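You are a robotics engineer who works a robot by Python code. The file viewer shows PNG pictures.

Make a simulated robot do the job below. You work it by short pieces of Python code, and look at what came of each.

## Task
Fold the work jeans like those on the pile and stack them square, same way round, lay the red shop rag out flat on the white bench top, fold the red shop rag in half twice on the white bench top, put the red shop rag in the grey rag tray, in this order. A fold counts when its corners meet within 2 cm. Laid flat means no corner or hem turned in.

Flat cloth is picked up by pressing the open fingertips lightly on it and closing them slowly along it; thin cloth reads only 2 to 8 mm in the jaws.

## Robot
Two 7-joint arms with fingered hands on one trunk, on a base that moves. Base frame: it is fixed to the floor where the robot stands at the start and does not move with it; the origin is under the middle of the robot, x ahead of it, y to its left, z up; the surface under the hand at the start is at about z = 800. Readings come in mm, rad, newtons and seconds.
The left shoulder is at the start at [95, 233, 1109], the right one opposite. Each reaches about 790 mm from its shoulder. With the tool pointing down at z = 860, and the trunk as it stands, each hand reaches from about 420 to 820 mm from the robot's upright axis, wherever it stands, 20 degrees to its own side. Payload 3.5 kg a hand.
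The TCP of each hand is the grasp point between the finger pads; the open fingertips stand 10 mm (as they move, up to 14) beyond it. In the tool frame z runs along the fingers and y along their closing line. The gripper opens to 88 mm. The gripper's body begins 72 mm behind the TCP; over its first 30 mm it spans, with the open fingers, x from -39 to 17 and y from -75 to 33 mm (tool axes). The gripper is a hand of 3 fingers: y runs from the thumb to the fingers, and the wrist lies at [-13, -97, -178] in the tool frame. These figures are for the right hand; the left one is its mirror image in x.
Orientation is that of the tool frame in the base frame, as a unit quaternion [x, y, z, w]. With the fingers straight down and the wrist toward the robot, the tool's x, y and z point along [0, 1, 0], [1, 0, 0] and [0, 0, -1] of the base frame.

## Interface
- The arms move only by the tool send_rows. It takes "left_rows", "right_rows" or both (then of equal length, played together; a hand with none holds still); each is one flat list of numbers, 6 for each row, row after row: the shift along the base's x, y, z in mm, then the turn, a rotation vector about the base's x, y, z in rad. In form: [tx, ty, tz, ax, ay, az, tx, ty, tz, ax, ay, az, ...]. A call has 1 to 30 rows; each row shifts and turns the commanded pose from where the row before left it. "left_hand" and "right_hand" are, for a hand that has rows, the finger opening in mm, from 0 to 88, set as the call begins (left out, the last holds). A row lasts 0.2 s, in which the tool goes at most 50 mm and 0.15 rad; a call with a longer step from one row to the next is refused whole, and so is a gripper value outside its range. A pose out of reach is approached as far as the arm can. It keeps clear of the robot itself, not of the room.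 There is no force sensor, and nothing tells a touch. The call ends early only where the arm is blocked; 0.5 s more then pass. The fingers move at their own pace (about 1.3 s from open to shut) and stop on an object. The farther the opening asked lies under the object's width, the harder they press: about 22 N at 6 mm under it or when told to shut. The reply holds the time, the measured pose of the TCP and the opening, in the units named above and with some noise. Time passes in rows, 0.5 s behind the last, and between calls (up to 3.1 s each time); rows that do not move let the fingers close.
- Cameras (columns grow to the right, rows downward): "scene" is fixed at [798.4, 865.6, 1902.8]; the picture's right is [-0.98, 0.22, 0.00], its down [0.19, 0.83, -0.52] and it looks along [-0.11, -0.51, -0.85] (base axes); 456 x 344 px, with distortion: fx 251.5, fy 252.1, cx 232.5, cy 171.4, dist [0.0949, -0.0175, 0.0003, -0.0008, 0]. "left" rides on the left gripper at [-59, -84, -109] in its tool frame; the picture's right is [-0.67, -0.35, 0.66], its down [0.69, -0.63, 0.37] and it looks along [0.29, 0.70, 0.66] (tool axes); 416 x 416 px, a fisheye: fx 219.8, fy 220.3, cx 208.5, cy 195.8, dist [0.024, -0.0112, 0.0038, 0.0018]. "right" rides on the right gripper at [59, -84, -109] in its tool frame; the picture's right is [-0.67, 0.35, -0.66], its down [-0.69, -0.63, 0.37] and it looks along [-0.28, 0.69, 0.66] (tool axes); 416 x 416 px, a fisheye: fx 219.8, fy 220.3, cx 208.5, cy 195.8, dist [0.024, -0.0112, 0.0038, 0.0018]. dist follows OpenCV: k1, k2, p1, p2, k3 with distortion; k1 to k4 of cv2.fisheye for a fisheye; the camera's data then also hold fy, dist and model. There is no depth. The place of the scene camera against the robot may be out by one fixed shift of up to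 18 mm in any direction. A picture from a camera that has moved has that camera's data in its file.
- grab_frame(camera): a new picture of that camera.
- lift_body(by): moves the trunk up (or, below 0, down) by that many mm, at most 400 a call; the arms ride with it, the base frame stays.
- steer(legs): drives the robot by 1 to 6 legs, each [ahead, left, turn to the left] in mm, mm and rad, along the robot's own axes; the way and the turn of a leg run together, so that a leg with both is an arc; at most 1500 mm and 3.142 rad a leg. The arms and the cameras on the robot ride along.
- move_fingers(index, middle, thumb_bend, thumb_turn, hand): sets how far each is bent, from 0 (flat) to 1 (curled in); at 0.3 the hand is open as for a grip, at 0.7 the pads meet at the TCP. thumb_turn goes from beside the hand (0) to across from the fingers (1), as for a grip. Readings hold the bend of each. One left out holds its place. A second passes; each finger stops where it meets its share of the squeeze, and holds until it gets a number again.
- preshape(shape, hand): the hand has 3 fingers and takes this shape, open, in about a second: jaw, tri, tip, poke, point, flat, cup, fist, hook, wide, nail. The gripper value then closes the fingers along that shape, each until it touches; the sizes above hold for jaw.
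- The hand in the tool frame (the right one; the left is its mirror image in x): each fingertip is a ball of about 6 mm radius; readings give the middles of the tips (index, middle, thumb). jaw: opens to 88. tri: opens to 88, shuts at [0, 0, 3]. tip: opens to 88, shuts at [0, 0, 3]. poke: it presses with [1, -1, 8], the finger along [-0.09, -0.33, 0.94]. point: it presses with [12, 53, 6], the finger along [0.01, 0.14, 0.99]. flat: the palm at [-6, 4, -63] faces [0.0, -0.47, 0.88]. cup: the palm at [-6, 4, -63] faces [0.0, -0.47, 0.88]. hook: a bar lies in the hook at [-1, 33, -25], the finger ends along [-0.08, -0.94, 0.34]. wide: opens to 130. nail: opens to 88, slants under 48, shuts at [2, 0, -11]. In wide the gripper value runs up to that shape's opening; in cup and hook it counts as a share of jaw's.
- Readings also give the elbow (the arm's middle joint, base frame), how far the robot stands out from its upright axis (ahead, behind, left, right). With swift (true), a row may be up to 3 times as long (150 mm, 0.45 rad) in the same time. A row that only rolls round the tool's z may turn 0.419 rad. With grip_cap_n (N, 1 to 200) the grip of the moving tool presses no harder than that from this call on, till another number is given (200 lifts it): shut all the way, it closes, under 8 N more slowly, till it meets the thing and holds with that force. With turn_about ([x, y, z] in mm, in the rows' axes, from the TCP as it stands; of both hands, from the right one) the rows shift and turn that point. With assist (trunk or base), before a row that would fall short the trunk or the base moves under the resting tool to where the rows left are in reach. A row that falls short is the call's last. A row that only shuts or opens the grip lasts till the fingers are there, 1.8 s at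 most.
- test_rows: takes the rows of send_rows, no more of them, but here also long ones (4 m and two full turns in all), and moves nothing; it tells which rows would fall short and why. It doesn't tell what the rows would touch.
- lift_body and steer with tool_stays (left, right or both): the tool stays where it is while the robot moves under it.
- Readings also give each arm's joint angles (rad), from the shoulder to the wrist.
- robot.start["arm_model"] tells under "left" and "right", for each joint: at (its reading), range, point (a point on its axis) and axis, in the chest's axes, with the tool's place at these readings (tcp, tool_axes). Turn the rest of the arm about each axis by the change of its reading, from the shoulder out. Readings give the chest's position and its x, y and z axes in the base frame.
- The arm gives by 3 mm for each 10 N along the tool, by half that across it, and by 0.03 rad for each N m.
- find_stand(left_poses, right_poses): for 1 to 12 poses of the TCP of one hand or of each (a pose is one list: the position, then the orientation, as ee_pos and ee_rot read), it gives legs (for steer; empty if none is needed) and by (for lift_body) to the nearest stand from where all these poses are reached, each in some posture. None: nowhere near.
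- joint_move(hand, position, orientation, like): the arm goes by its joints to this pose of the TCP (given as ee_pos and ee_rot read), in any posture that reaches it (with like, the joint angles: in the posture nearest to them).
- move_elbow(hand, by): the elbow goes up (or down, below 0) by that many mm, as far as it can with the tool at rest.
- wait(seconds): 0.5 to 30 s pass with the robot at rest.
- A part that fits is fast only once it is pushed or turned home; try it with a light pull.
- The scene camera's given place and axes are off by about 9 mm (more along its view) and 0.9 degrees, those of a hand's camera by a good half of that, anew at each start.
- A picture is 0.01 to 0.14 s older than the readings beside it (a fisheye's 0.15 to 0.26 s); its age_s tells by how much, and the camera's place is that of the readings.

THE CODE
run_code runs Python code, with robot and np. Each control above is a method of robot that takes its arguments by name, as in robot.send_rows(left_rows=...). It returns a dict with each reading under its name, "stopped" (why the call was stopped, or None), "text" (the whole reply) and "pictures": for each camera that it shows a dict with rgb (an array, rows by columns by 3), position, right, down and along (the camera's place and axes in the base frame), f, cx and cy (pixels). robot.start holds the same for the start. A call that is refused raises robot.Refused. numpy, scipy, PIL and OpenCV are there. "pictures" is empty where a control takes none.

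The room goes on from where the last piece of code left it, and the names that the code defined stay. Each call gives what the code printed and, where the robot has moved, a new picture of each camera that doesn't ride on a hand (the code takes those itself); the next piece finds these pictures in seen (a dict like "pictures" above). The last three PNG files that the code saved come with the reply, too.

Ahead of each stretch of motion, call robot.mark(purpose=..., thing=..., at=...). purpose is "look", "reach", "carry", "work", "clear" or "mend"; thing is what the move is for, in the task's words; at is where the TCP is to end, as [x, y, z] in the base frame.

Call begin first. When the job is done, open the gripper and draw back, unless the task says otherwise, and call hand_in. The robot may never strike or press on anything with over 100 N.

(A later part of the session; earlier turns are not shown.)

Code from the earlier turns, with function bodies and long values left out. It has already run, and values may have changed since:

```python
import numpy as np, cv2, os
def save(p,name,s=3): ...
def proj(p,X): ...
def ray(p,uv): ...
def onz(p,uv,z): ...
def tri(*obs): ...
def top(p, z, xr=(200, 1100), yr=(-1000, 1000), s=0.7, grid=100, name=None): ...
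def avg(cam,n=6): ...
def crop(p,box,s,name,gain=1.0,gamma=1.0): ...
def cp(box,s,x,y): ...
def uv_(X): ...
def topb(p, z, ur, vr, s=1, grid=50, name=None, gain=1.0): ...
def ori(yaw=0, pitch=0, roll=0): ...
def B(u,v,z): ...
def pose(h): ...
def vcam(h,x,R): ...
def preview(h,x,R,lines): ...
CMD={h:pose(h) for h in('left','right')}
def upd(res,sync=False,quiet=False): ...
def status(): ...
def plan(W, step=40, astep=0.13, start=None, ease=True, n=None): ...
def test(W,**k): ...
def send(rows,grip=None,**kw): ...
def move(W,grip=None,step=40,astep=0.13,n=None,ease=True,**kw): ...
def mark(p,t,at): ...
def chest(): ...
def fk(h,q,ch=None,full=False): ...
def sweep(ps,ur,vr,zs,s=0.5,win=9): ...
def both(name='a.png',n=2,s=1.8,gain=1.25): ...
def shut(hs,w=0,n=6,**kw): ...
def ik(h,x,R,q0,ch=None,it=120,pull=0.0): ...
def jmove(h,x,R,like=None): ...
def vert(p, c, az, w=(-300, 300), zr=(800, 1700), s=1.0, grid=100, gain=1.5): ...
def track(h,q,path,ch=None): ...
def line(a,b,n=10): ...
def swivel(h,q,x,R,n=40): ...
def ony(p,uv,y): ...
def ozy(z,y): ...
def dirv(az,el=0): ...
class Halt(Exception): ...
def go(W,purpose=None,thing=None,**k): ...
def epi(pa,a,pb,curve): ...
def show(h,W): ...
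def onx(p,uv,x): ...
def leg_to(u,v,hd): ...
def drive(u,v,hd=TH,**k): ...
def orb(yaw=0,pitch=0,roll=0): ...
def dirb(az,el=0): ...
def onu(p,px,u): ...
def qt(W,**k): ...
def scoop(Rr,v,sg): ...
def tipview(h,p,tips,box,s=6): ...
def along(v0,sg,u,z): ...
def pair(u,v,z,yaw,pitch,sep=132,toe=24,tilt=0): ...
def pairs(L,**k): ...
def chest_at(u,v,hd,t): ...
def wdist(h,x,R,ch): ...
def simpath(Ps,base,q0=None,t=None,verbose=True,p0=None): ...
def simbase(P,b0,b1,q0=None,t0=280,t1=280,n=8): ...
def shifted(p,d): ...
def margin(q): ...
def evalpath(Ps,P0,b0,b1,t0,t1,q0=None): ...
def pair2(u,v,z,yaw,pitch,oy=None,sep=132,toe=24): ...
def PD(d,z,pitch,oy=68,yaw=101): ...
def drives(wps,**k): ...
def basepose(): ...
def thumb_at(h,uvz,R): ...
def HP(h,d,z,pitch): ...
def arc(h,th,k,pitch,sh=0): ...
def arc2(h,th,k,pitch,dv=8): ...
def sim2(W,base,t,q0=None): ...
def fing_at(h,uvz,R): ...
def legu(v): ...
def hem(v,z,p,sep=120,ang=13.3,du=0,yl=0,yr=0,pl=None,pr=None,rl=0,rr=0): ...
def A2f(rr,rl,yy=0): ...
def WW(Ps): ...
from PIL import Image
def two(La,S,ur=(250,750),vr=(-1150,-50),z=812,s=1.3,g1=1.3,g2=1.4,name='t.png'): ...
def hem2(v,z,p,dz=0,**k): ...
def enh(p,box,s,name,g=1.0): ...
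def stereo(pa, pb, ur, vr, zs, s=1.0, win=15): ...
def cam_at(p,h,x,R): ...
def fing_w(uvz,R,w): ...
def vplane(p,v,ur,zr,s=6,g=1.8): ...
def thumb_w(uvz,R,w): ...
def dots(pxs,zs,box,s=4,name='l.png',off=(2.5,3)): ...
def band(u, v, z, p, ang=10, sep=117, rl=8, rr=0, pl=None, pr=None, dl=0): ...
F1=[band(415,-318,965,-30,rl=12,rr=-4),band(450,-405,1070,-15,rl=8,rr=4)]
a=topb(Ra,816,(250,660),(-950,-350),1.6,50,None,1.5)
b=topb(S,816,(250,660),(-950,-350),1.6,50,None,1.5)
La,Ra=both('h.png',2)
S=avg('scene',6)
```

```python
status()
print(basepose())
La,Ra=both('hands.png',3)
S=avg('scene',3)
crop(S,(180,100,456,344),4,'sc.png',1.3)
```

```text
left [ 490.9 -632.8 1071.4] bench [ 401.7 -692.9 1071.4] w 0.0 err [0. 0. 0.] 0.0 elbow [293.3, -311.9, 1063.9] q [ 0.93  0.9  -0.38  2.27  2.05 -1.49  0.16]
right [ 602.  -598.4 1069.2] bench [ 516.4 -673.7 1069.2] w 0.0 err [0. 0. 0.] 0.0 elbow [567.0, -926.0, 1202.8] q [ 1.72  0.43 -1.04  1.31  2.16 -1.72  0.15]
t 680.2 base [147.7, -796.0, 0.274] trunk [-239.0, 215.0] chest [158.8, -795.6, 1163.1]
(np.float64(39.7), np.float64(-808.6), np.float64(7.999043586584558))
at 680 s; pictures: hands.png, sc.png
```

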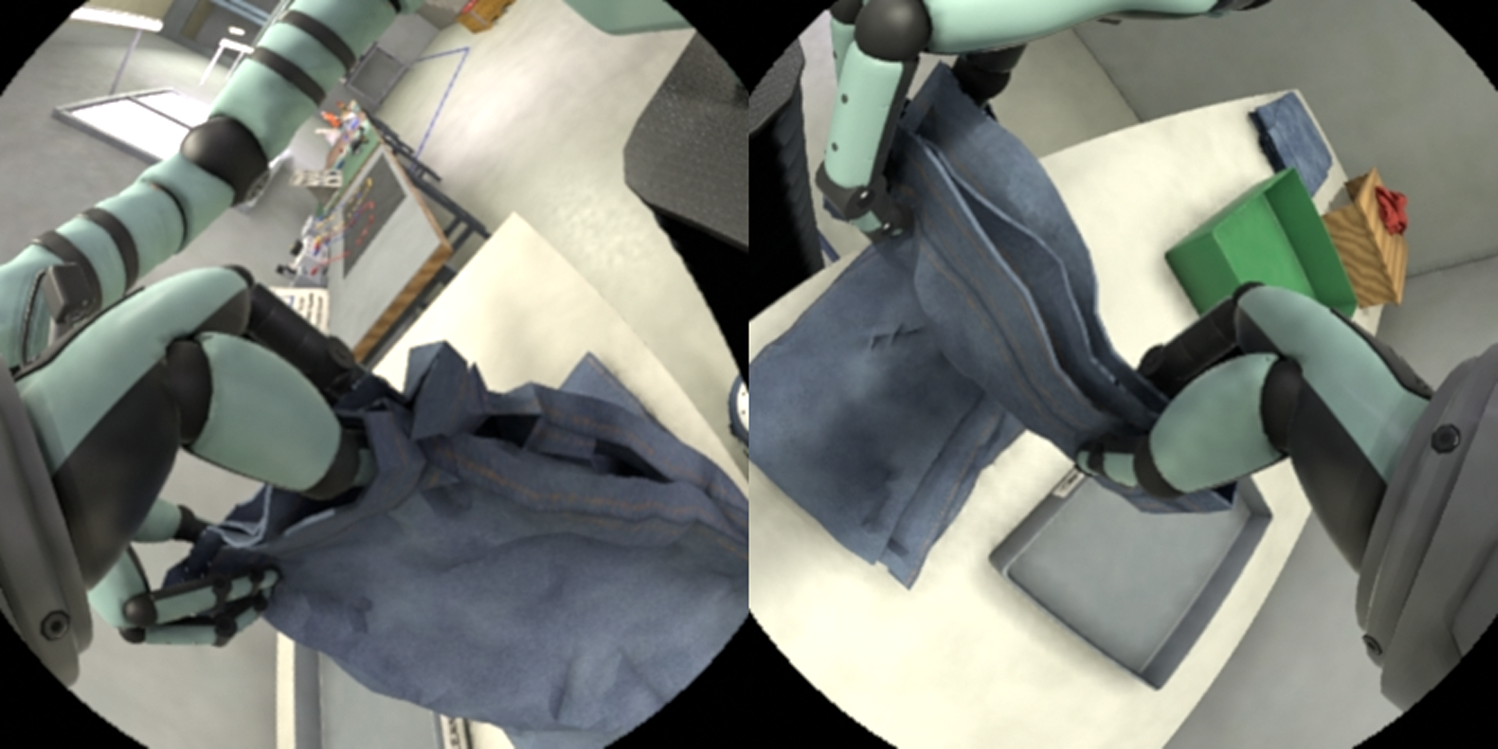

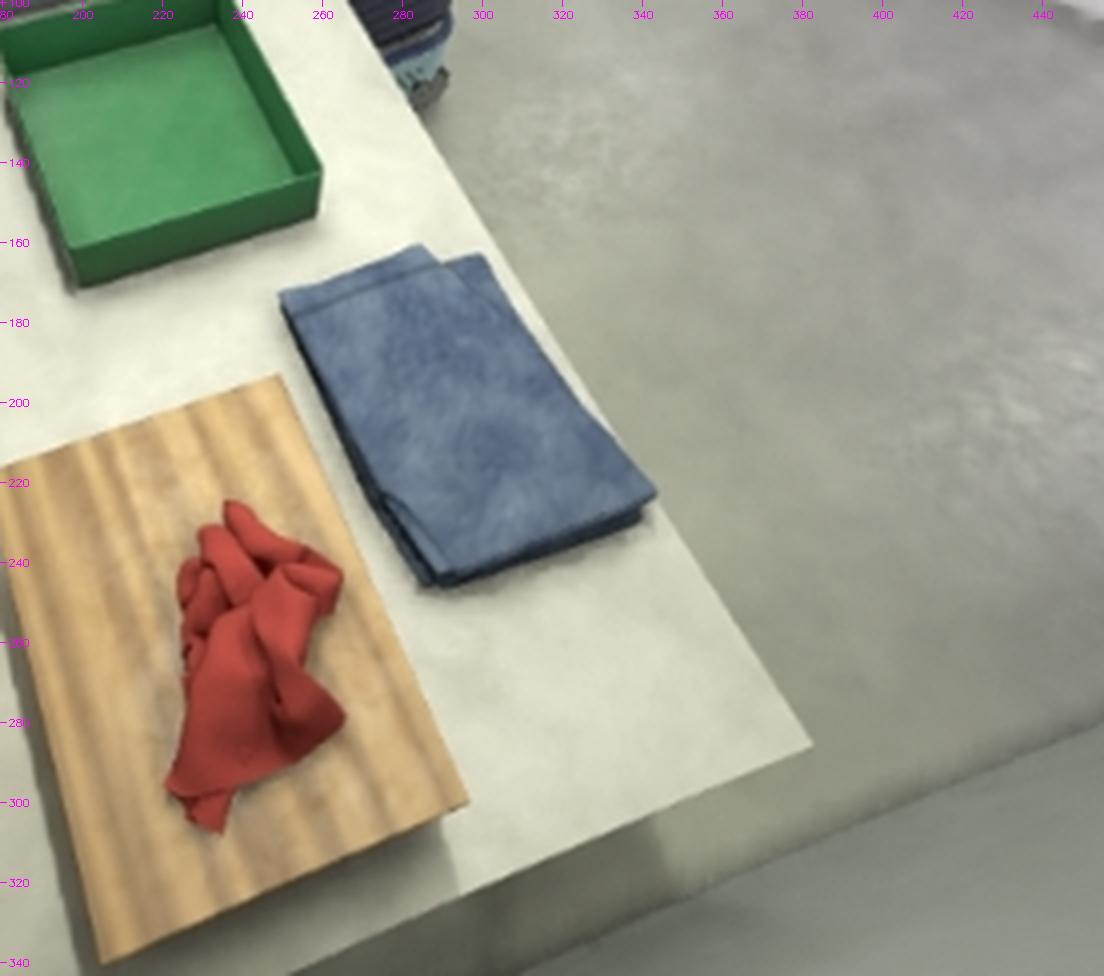

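```python
crop(S,(100,0,300,130),6,'sc.png',1.3)
topb(Ra,815,(250,750),(-1100,-400),s=1.6,grid=50,name='ra.png',gain=1.3)
topb(La,815,(250,750),(-1100,-400),s=1.6,grid=50,name='la.png',gain=1.3)
import inspect
```

```text
at 680 s; pictures: sc.png, ra.png, la.png
```

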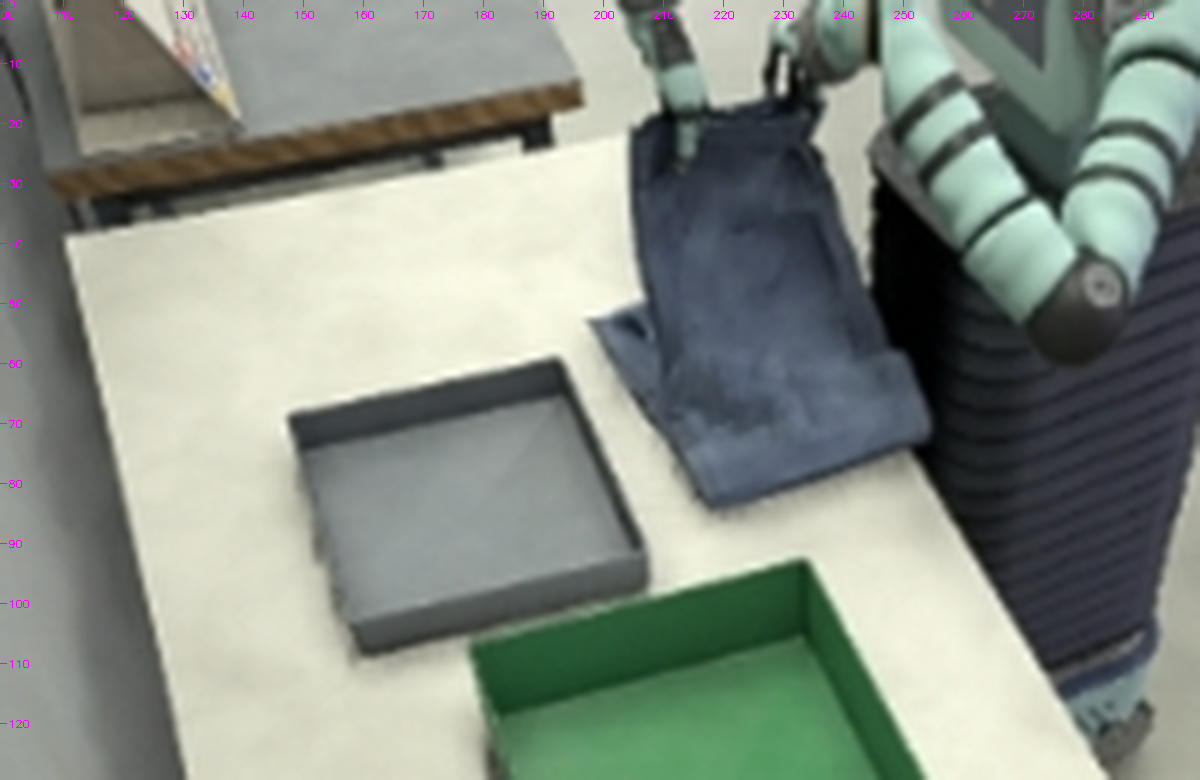

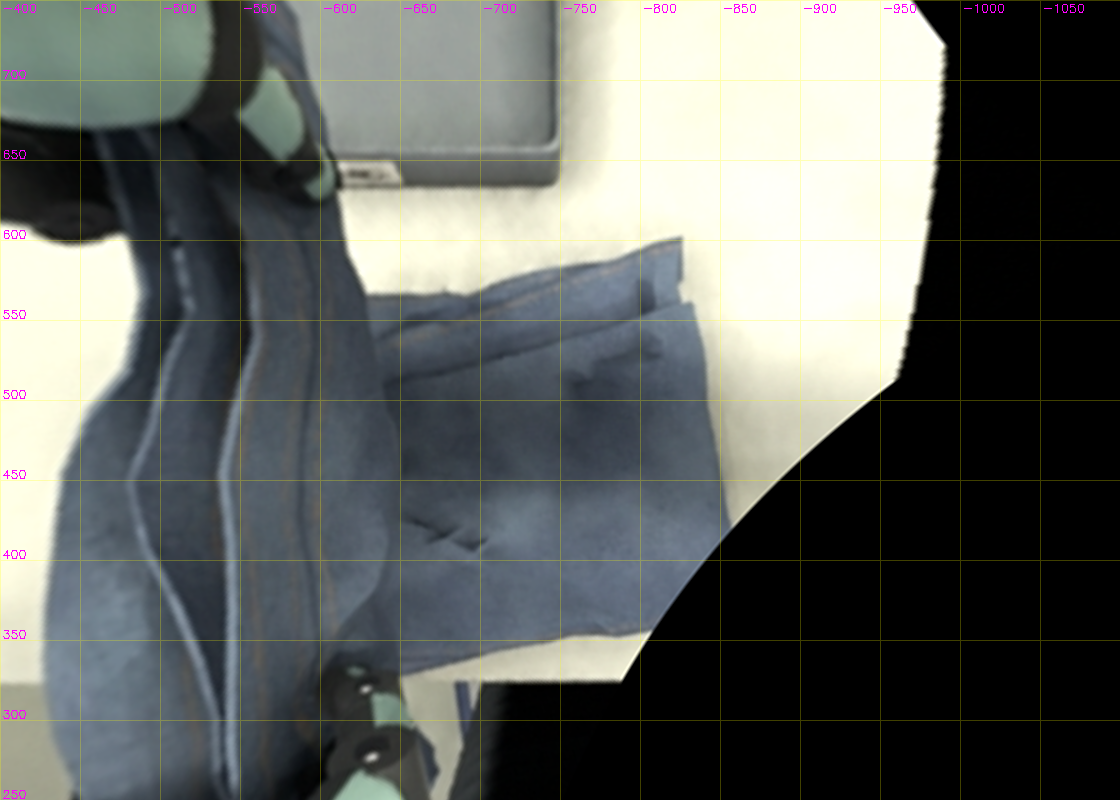

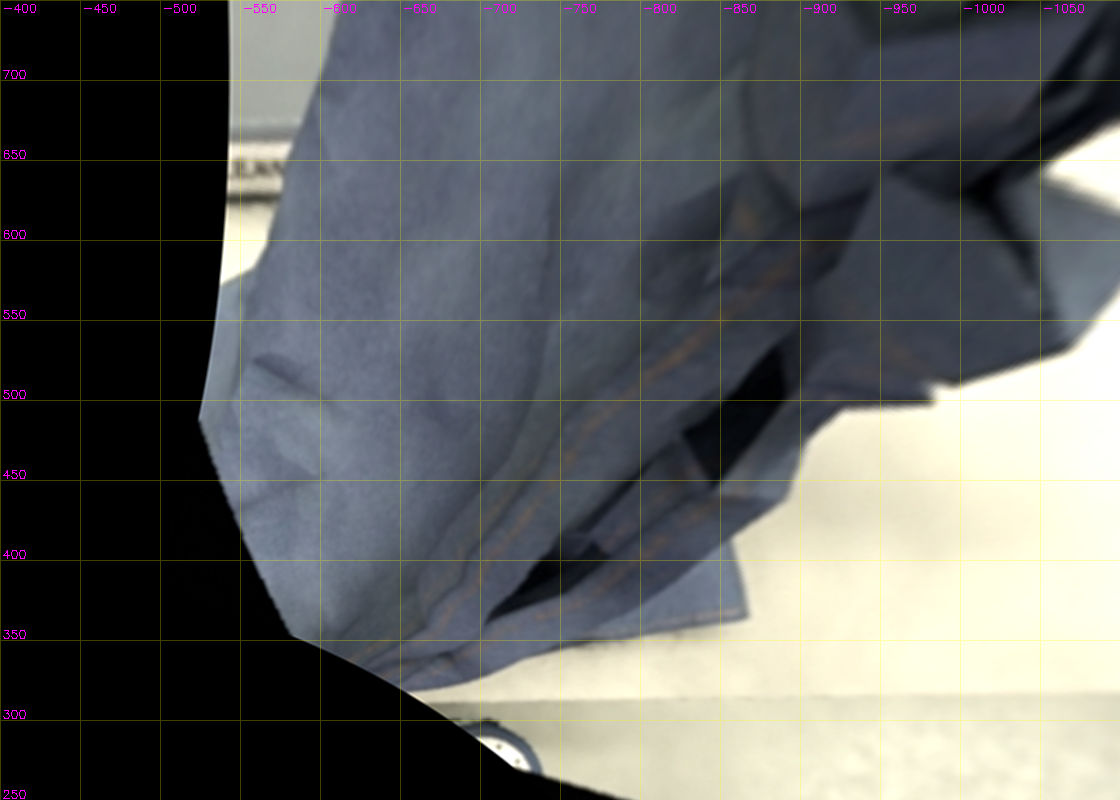

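```python
W=WW([band(505,-762,1010,12,rr=10),band(524,-812,910,26,rr=10)])
print(qt(WW([band(505,-762,1010,12,rr=10),band(526,-815,900,28,rr=10),band(528,-823,850,35,rr=8,dl=8)])))
go(W,'work','work jeans',step=25,grip_cap_n=14)
status()
La,Ra=both('hands.png',3)
S=avg('scene',3)
crop(S,(160,0,300,110),8,'sc.png',1.3)
topb(S,825,(200,750),(-1100,-400),s=1.6,grid=50,name='st.png',gain=1.3)
```

```text
every row is in reach
left [ 573.7 -755.   909.3] bench [ 467.4 -825.1  909.3] w 0.0 err [ 1.4 -2.7 -0.7] 0.005 elbow [434.1, -493.2, 1089.0] q [ 1.4   0.3  -1.15  1.61  1.7  -1.8   0.52]
right [ 684.9 -719.3  909. ] bench [ 582.3 -804.6  909. ] w 0.0 err [ 1.1 -2.6 -1. ] 0.009 elbow [514.6, -1078.9, 996.8] q [ 0.86  0.61 -0.54  1.39  2.18 -1.32 -0.91]
t 682.9 base [147.7, -795.8, 0.274] trunk [-239.0, 215.0] chest [160.2, -799.3, 1162.6]
at 683 s; pictures: scene, hands.png, sc.png, st.png
```

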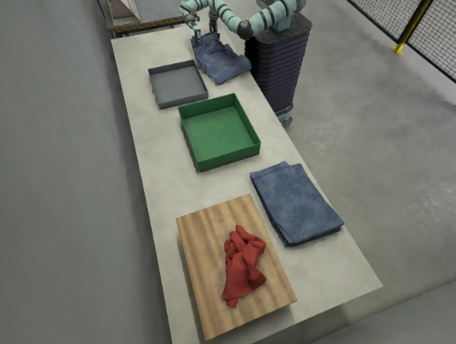

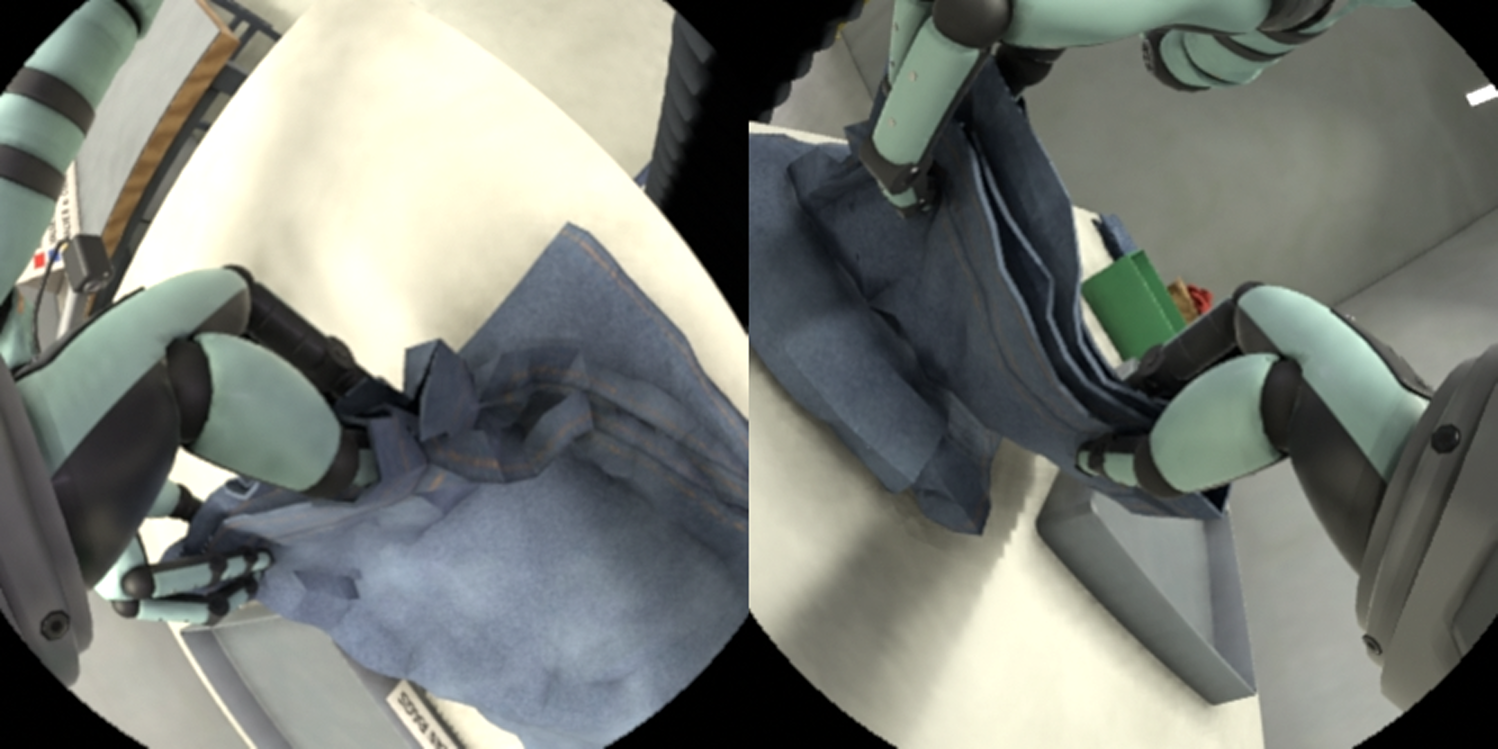

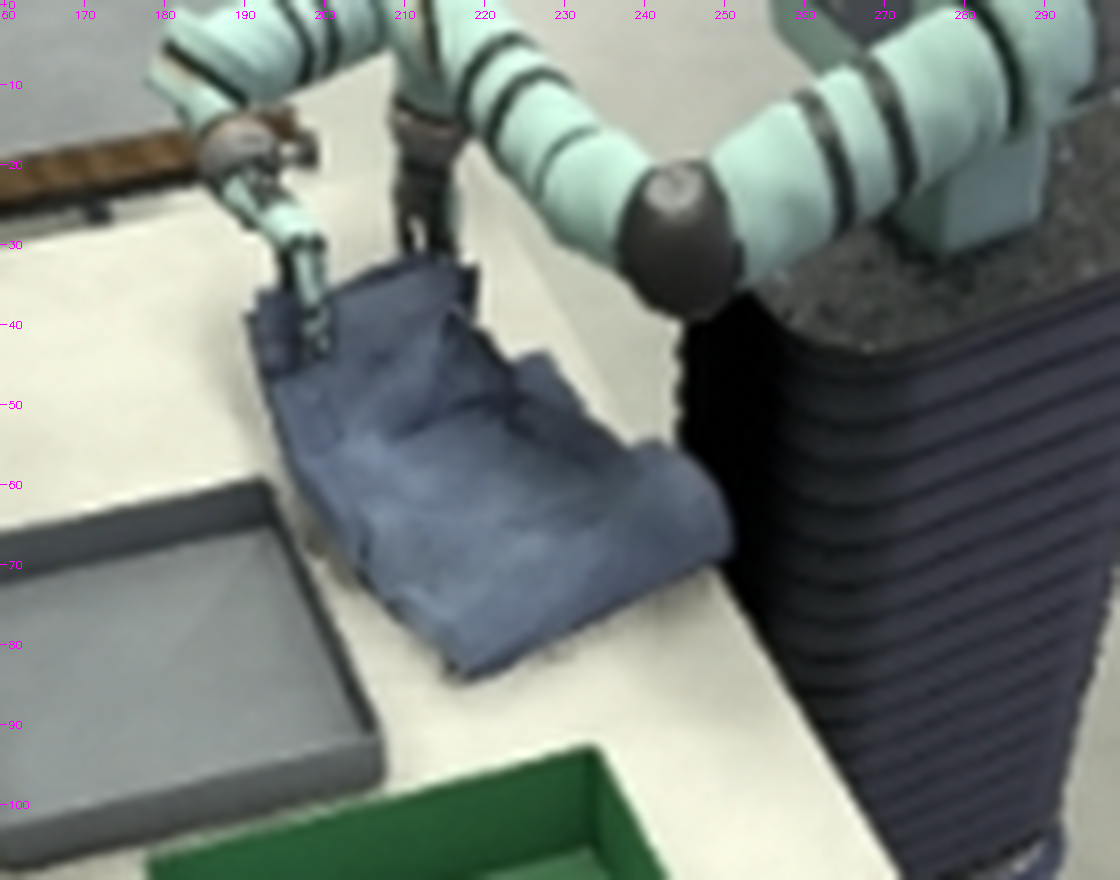

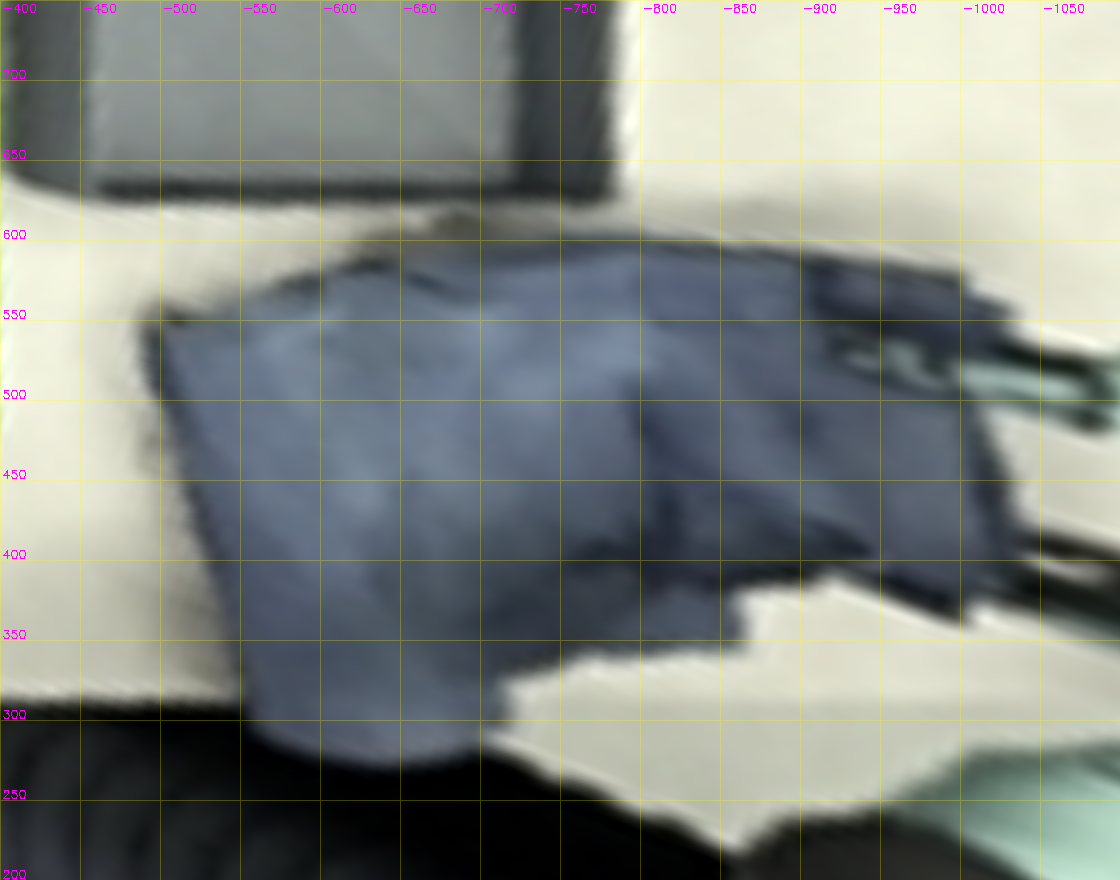

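```python
W=WW([band(526,-826,880,32,rr=8,dl=8),band(527,-832,856,38,rr=8,dl=12)])
go(W,'work','work jeans',step=18,grip_cap_n=14)
status()
La,Ra=both('hands.png',3)
S=avg('scene',3)
crop(S,(160,0,300,110),8,'sc.png',1.3)
topb(S,825,(200,750),(-1100,-400),s=1.6,grid=50,name='st.png',gain=1.3)
```

```text
left [ 579.5 -786.   854.2] bench [ 469.  -856.6  854.2] w 0.0 err [-0.1 -2.4 -1.8] 0.004 elbow [439.8, -568.1, 1079.4] q [ 1.44  0.04 -1.28  1.24  1.7  -1.85  0.52]
right [ 689.6 -738.5  856.3] bench [ 584.4 -824.2  856.3] w 0.0 err [ 0.1 -2.4  0.3] 0.009 elbow [495.6, -1058.9, 965.9] q [ 0.78  0.5  -0.42  1.09  2.43 -1.49 -1.22]
t 684.5 base [147.7, -795.8, 0.274] trunk [-239.0, 215.0] chest [160.3, -799.8, 1162.6]
at 684 s; pictures: scene, hands.png, sc.png, st.png
```

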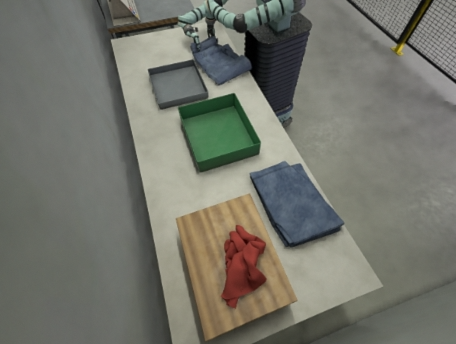

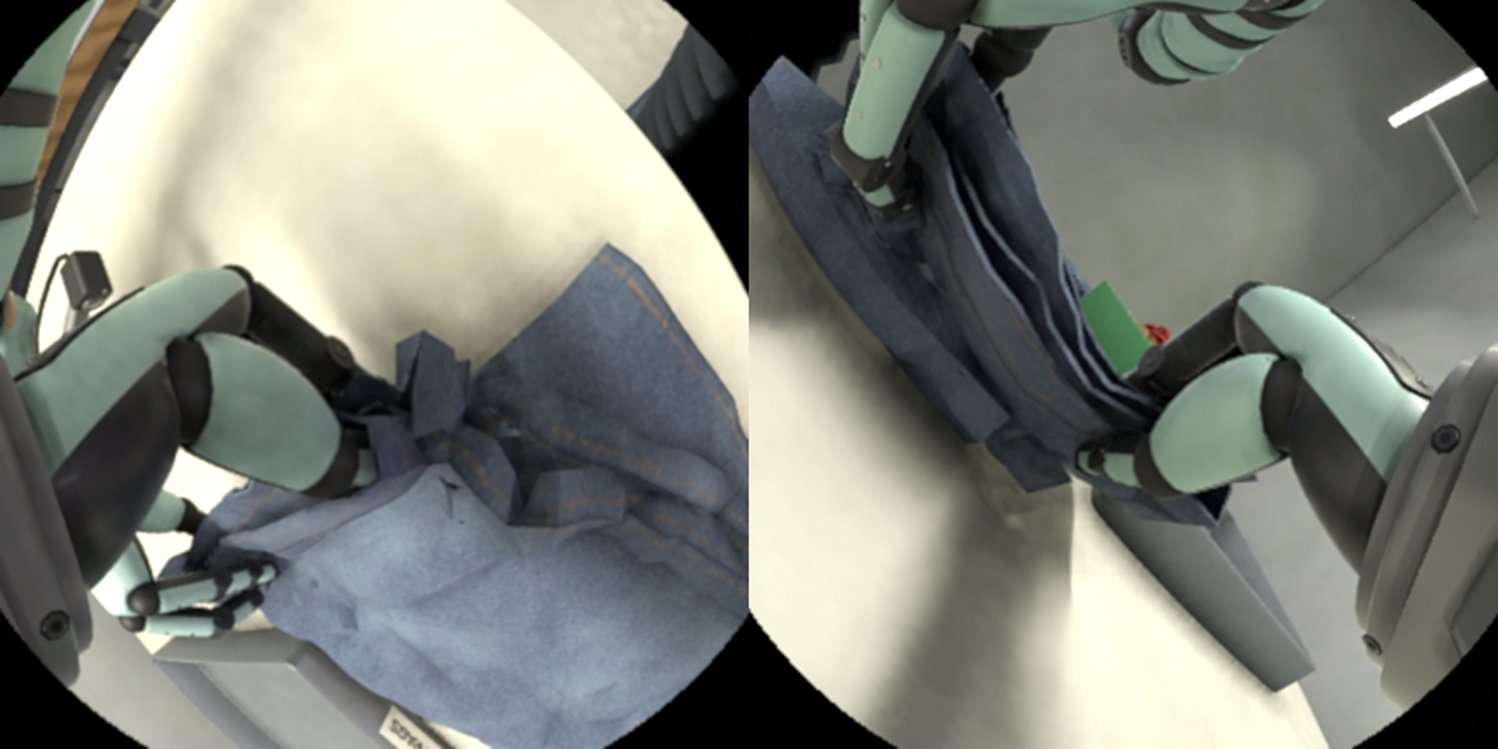

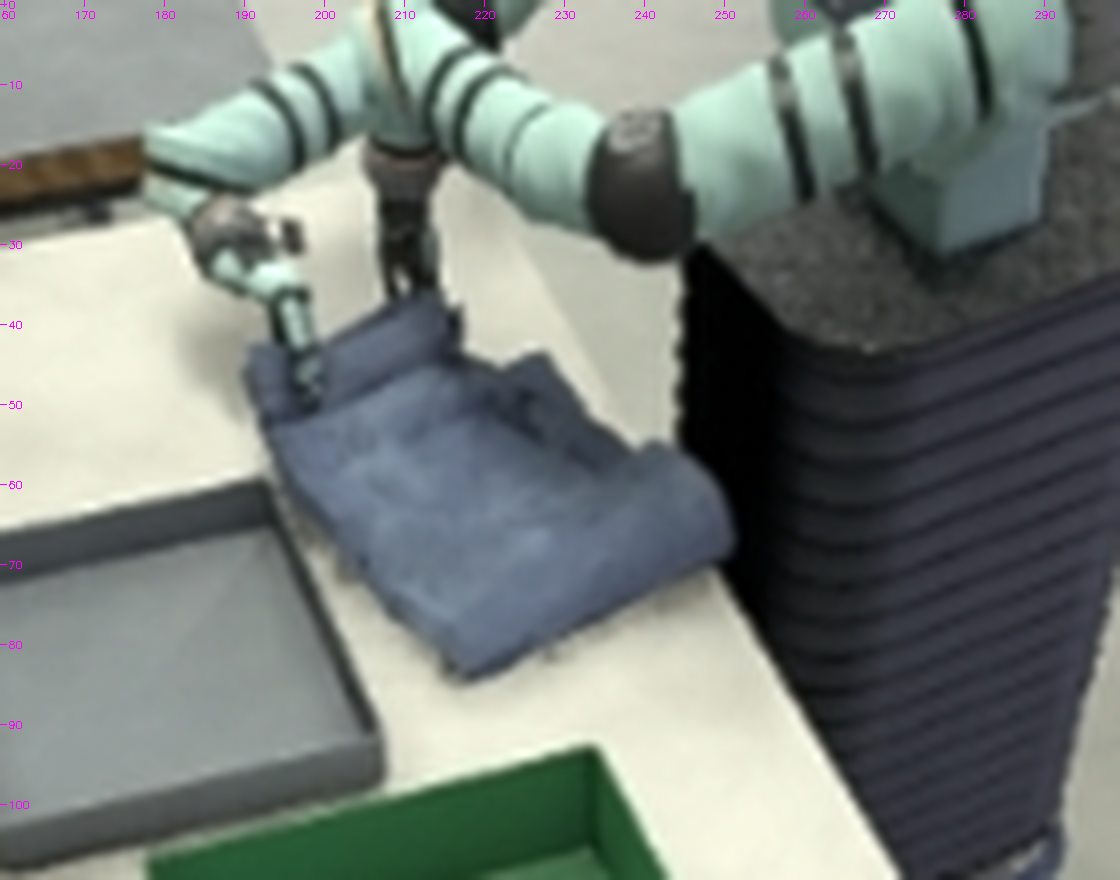

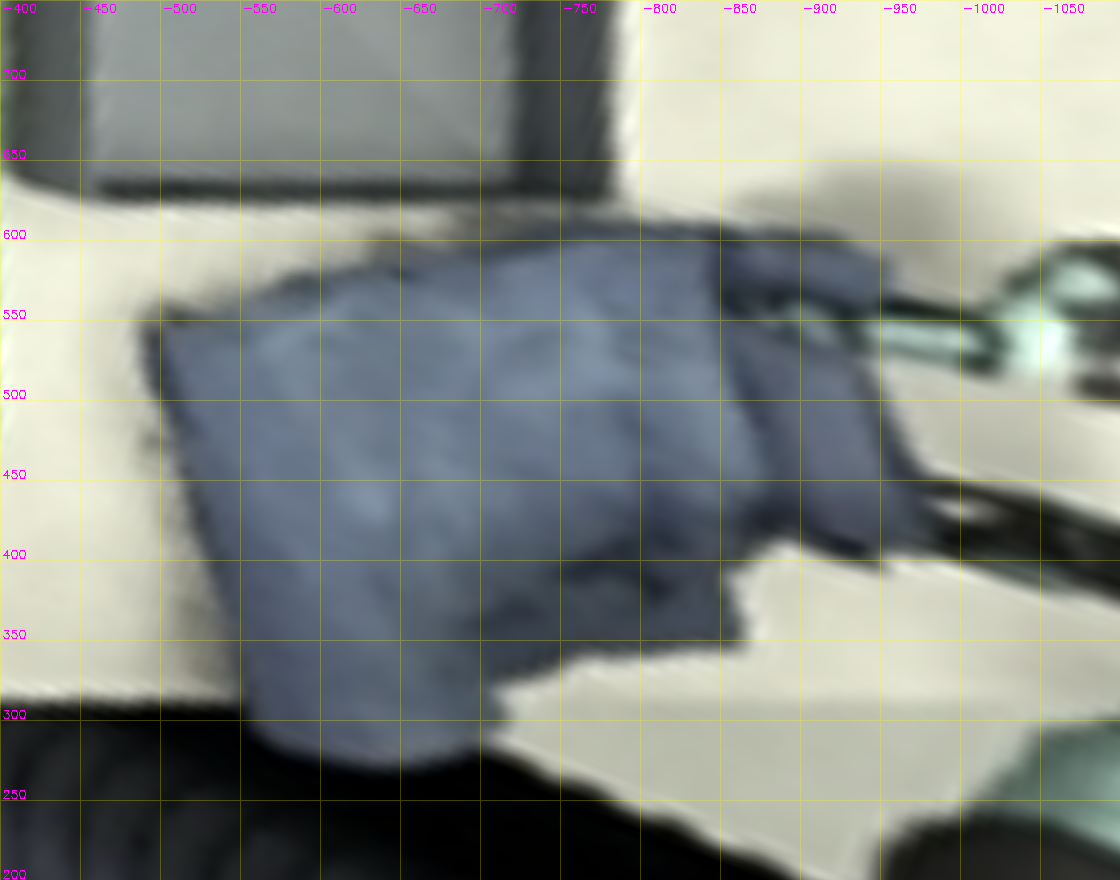

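```python
La=avg('left',6);Ra=avg('right',6)
enh(La,(130,120,416,400),4,'l.png',1.6)
enh(Ra,(0,0,300,320),4,'r.png',1.8)
topb(La,830,(250,700),(-1000,-500),s=2.2,grid=50,name='la.png',gain=1.4)
```

```text
at 684 s; pictures: l.png, r.png, la.png
```

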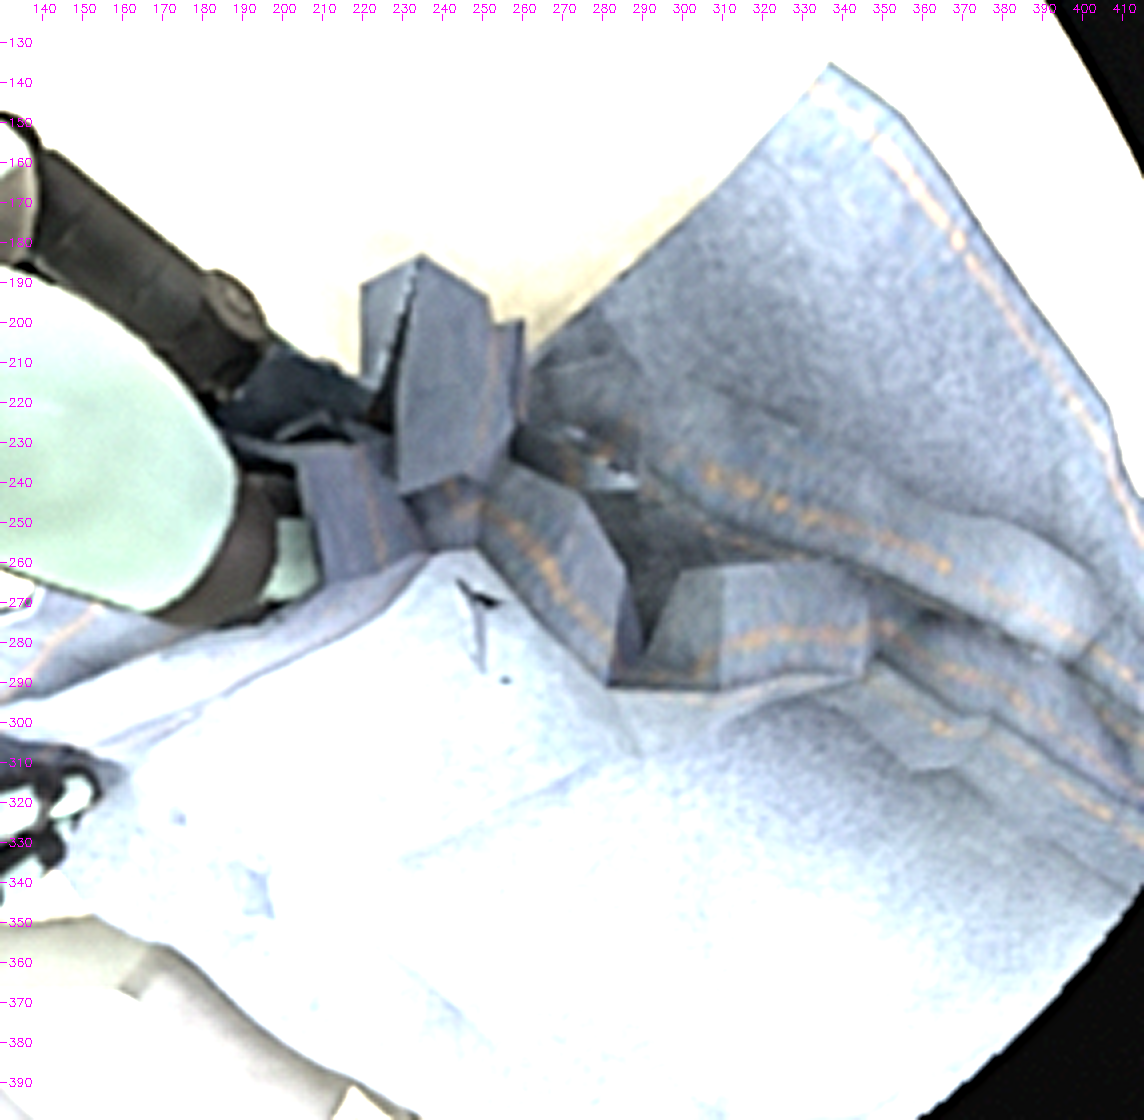

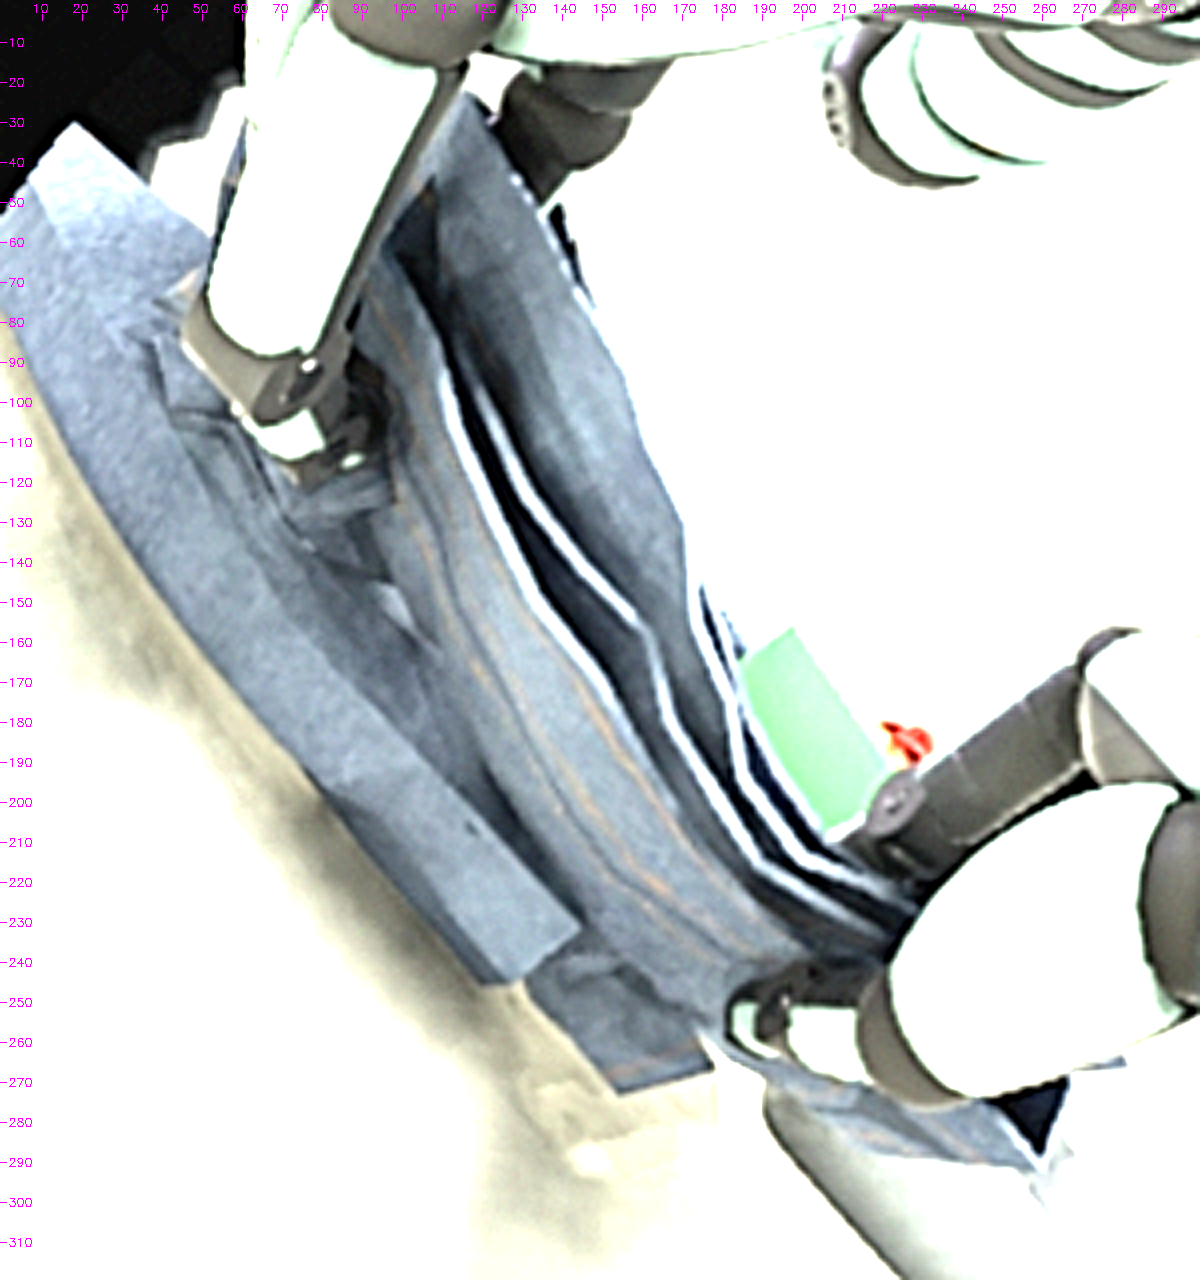

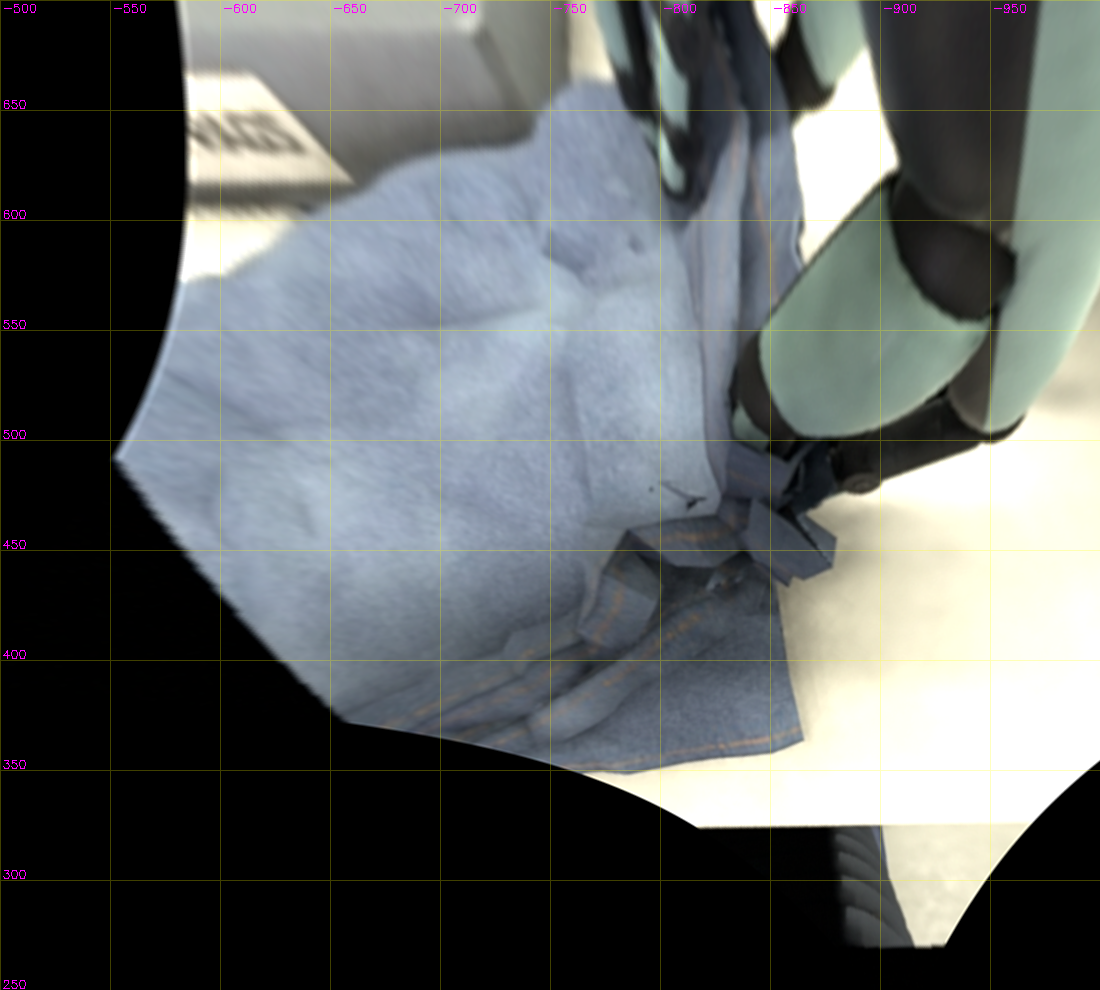

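```python
def rel(h,du,dv,dz,R=None):
    p,r=CMD[h]; u=uv_(p)
    return (B(u[0]+du,u[1]+dv,u[2]+dz), r if R is None else R)
W1={'left':[rel('left',0,-3,1),rel('left',3,-25,2),rel('left',8,-55,10)],
    'right':[rel('right',0,-3,1),rel('right',3,-25,2),rel('right',8,-60,10)]}
W2={'left':[(B(470,-915,920),orb(-70,-30,6)),(B(450,-820,990),orb(-40,-25,0)),(B(430,-660,1010),orb(0,-25,0))],
    'right':[(B(590,-900,920),orb(90,28,-6)),(B(545,-950,970),orb(55,0,0)),(B(480,-930,980),orb(20,-20,0))]}
Wt={h:W1[h]+W2[h] for h in W1}
print(qt(Wt))
```

```text
every row is in reach
at 684 s; pictures: scene
```

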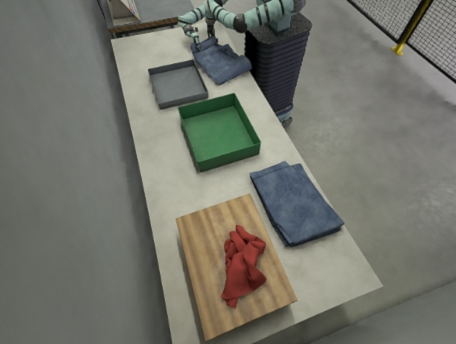

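```python
mark('clear','work jeans',W2['left'][-1][0])
r1=plan(W1,step=14,ease=False)
st={h:W1[h][-1] for h in W1}
r2=plan(W2,step=42,start=st)
rows={h:np.vstack([np.zeros((1,6)),r1[h],r2[h]]) for h in r1}
print(len(rows['left']))
ok=send(rows,grip={'left':34,'right':36})
status()
La,Ra=both('hands.png',3)
S=avg('scene',3)
crop(S,(160,0,300,110),8,'sc.png',1.3)
topb(La,830,(200,700),(-1000,-400),s=2,grid=50,name='la.png',gain=1.3)
```

```text
21
left [ 511.9 -597.7 1008.5] bench [ 427.2 -660.9 1008.5] w 34.8 err [-2.7 -1.3 -1.5] 0.004 elbow [352.6, -343.0, 1262.3] q [ 1.83  1.03 -1.5   2.09  2.05 -1.57  1.78]
right [ 600.8 -860.9  981.2] bench [ 480.  -933.6  981.2] w 36.3 err [ 0.5 -3.6  1.2] 0.01 elbow [532.4, -1173.0, 1167.0] q [ 1.29  1.2  -1.01  2.18  1.88 -1.77  1.6 ]
t 689.9 base [147.7, -795.8, 0.274] trunk [-239.0, 215.0] chest [158.8, -798.4, 1160.2]
at 690 s; pictures: scene, hands.png, sc.png, la.png
```

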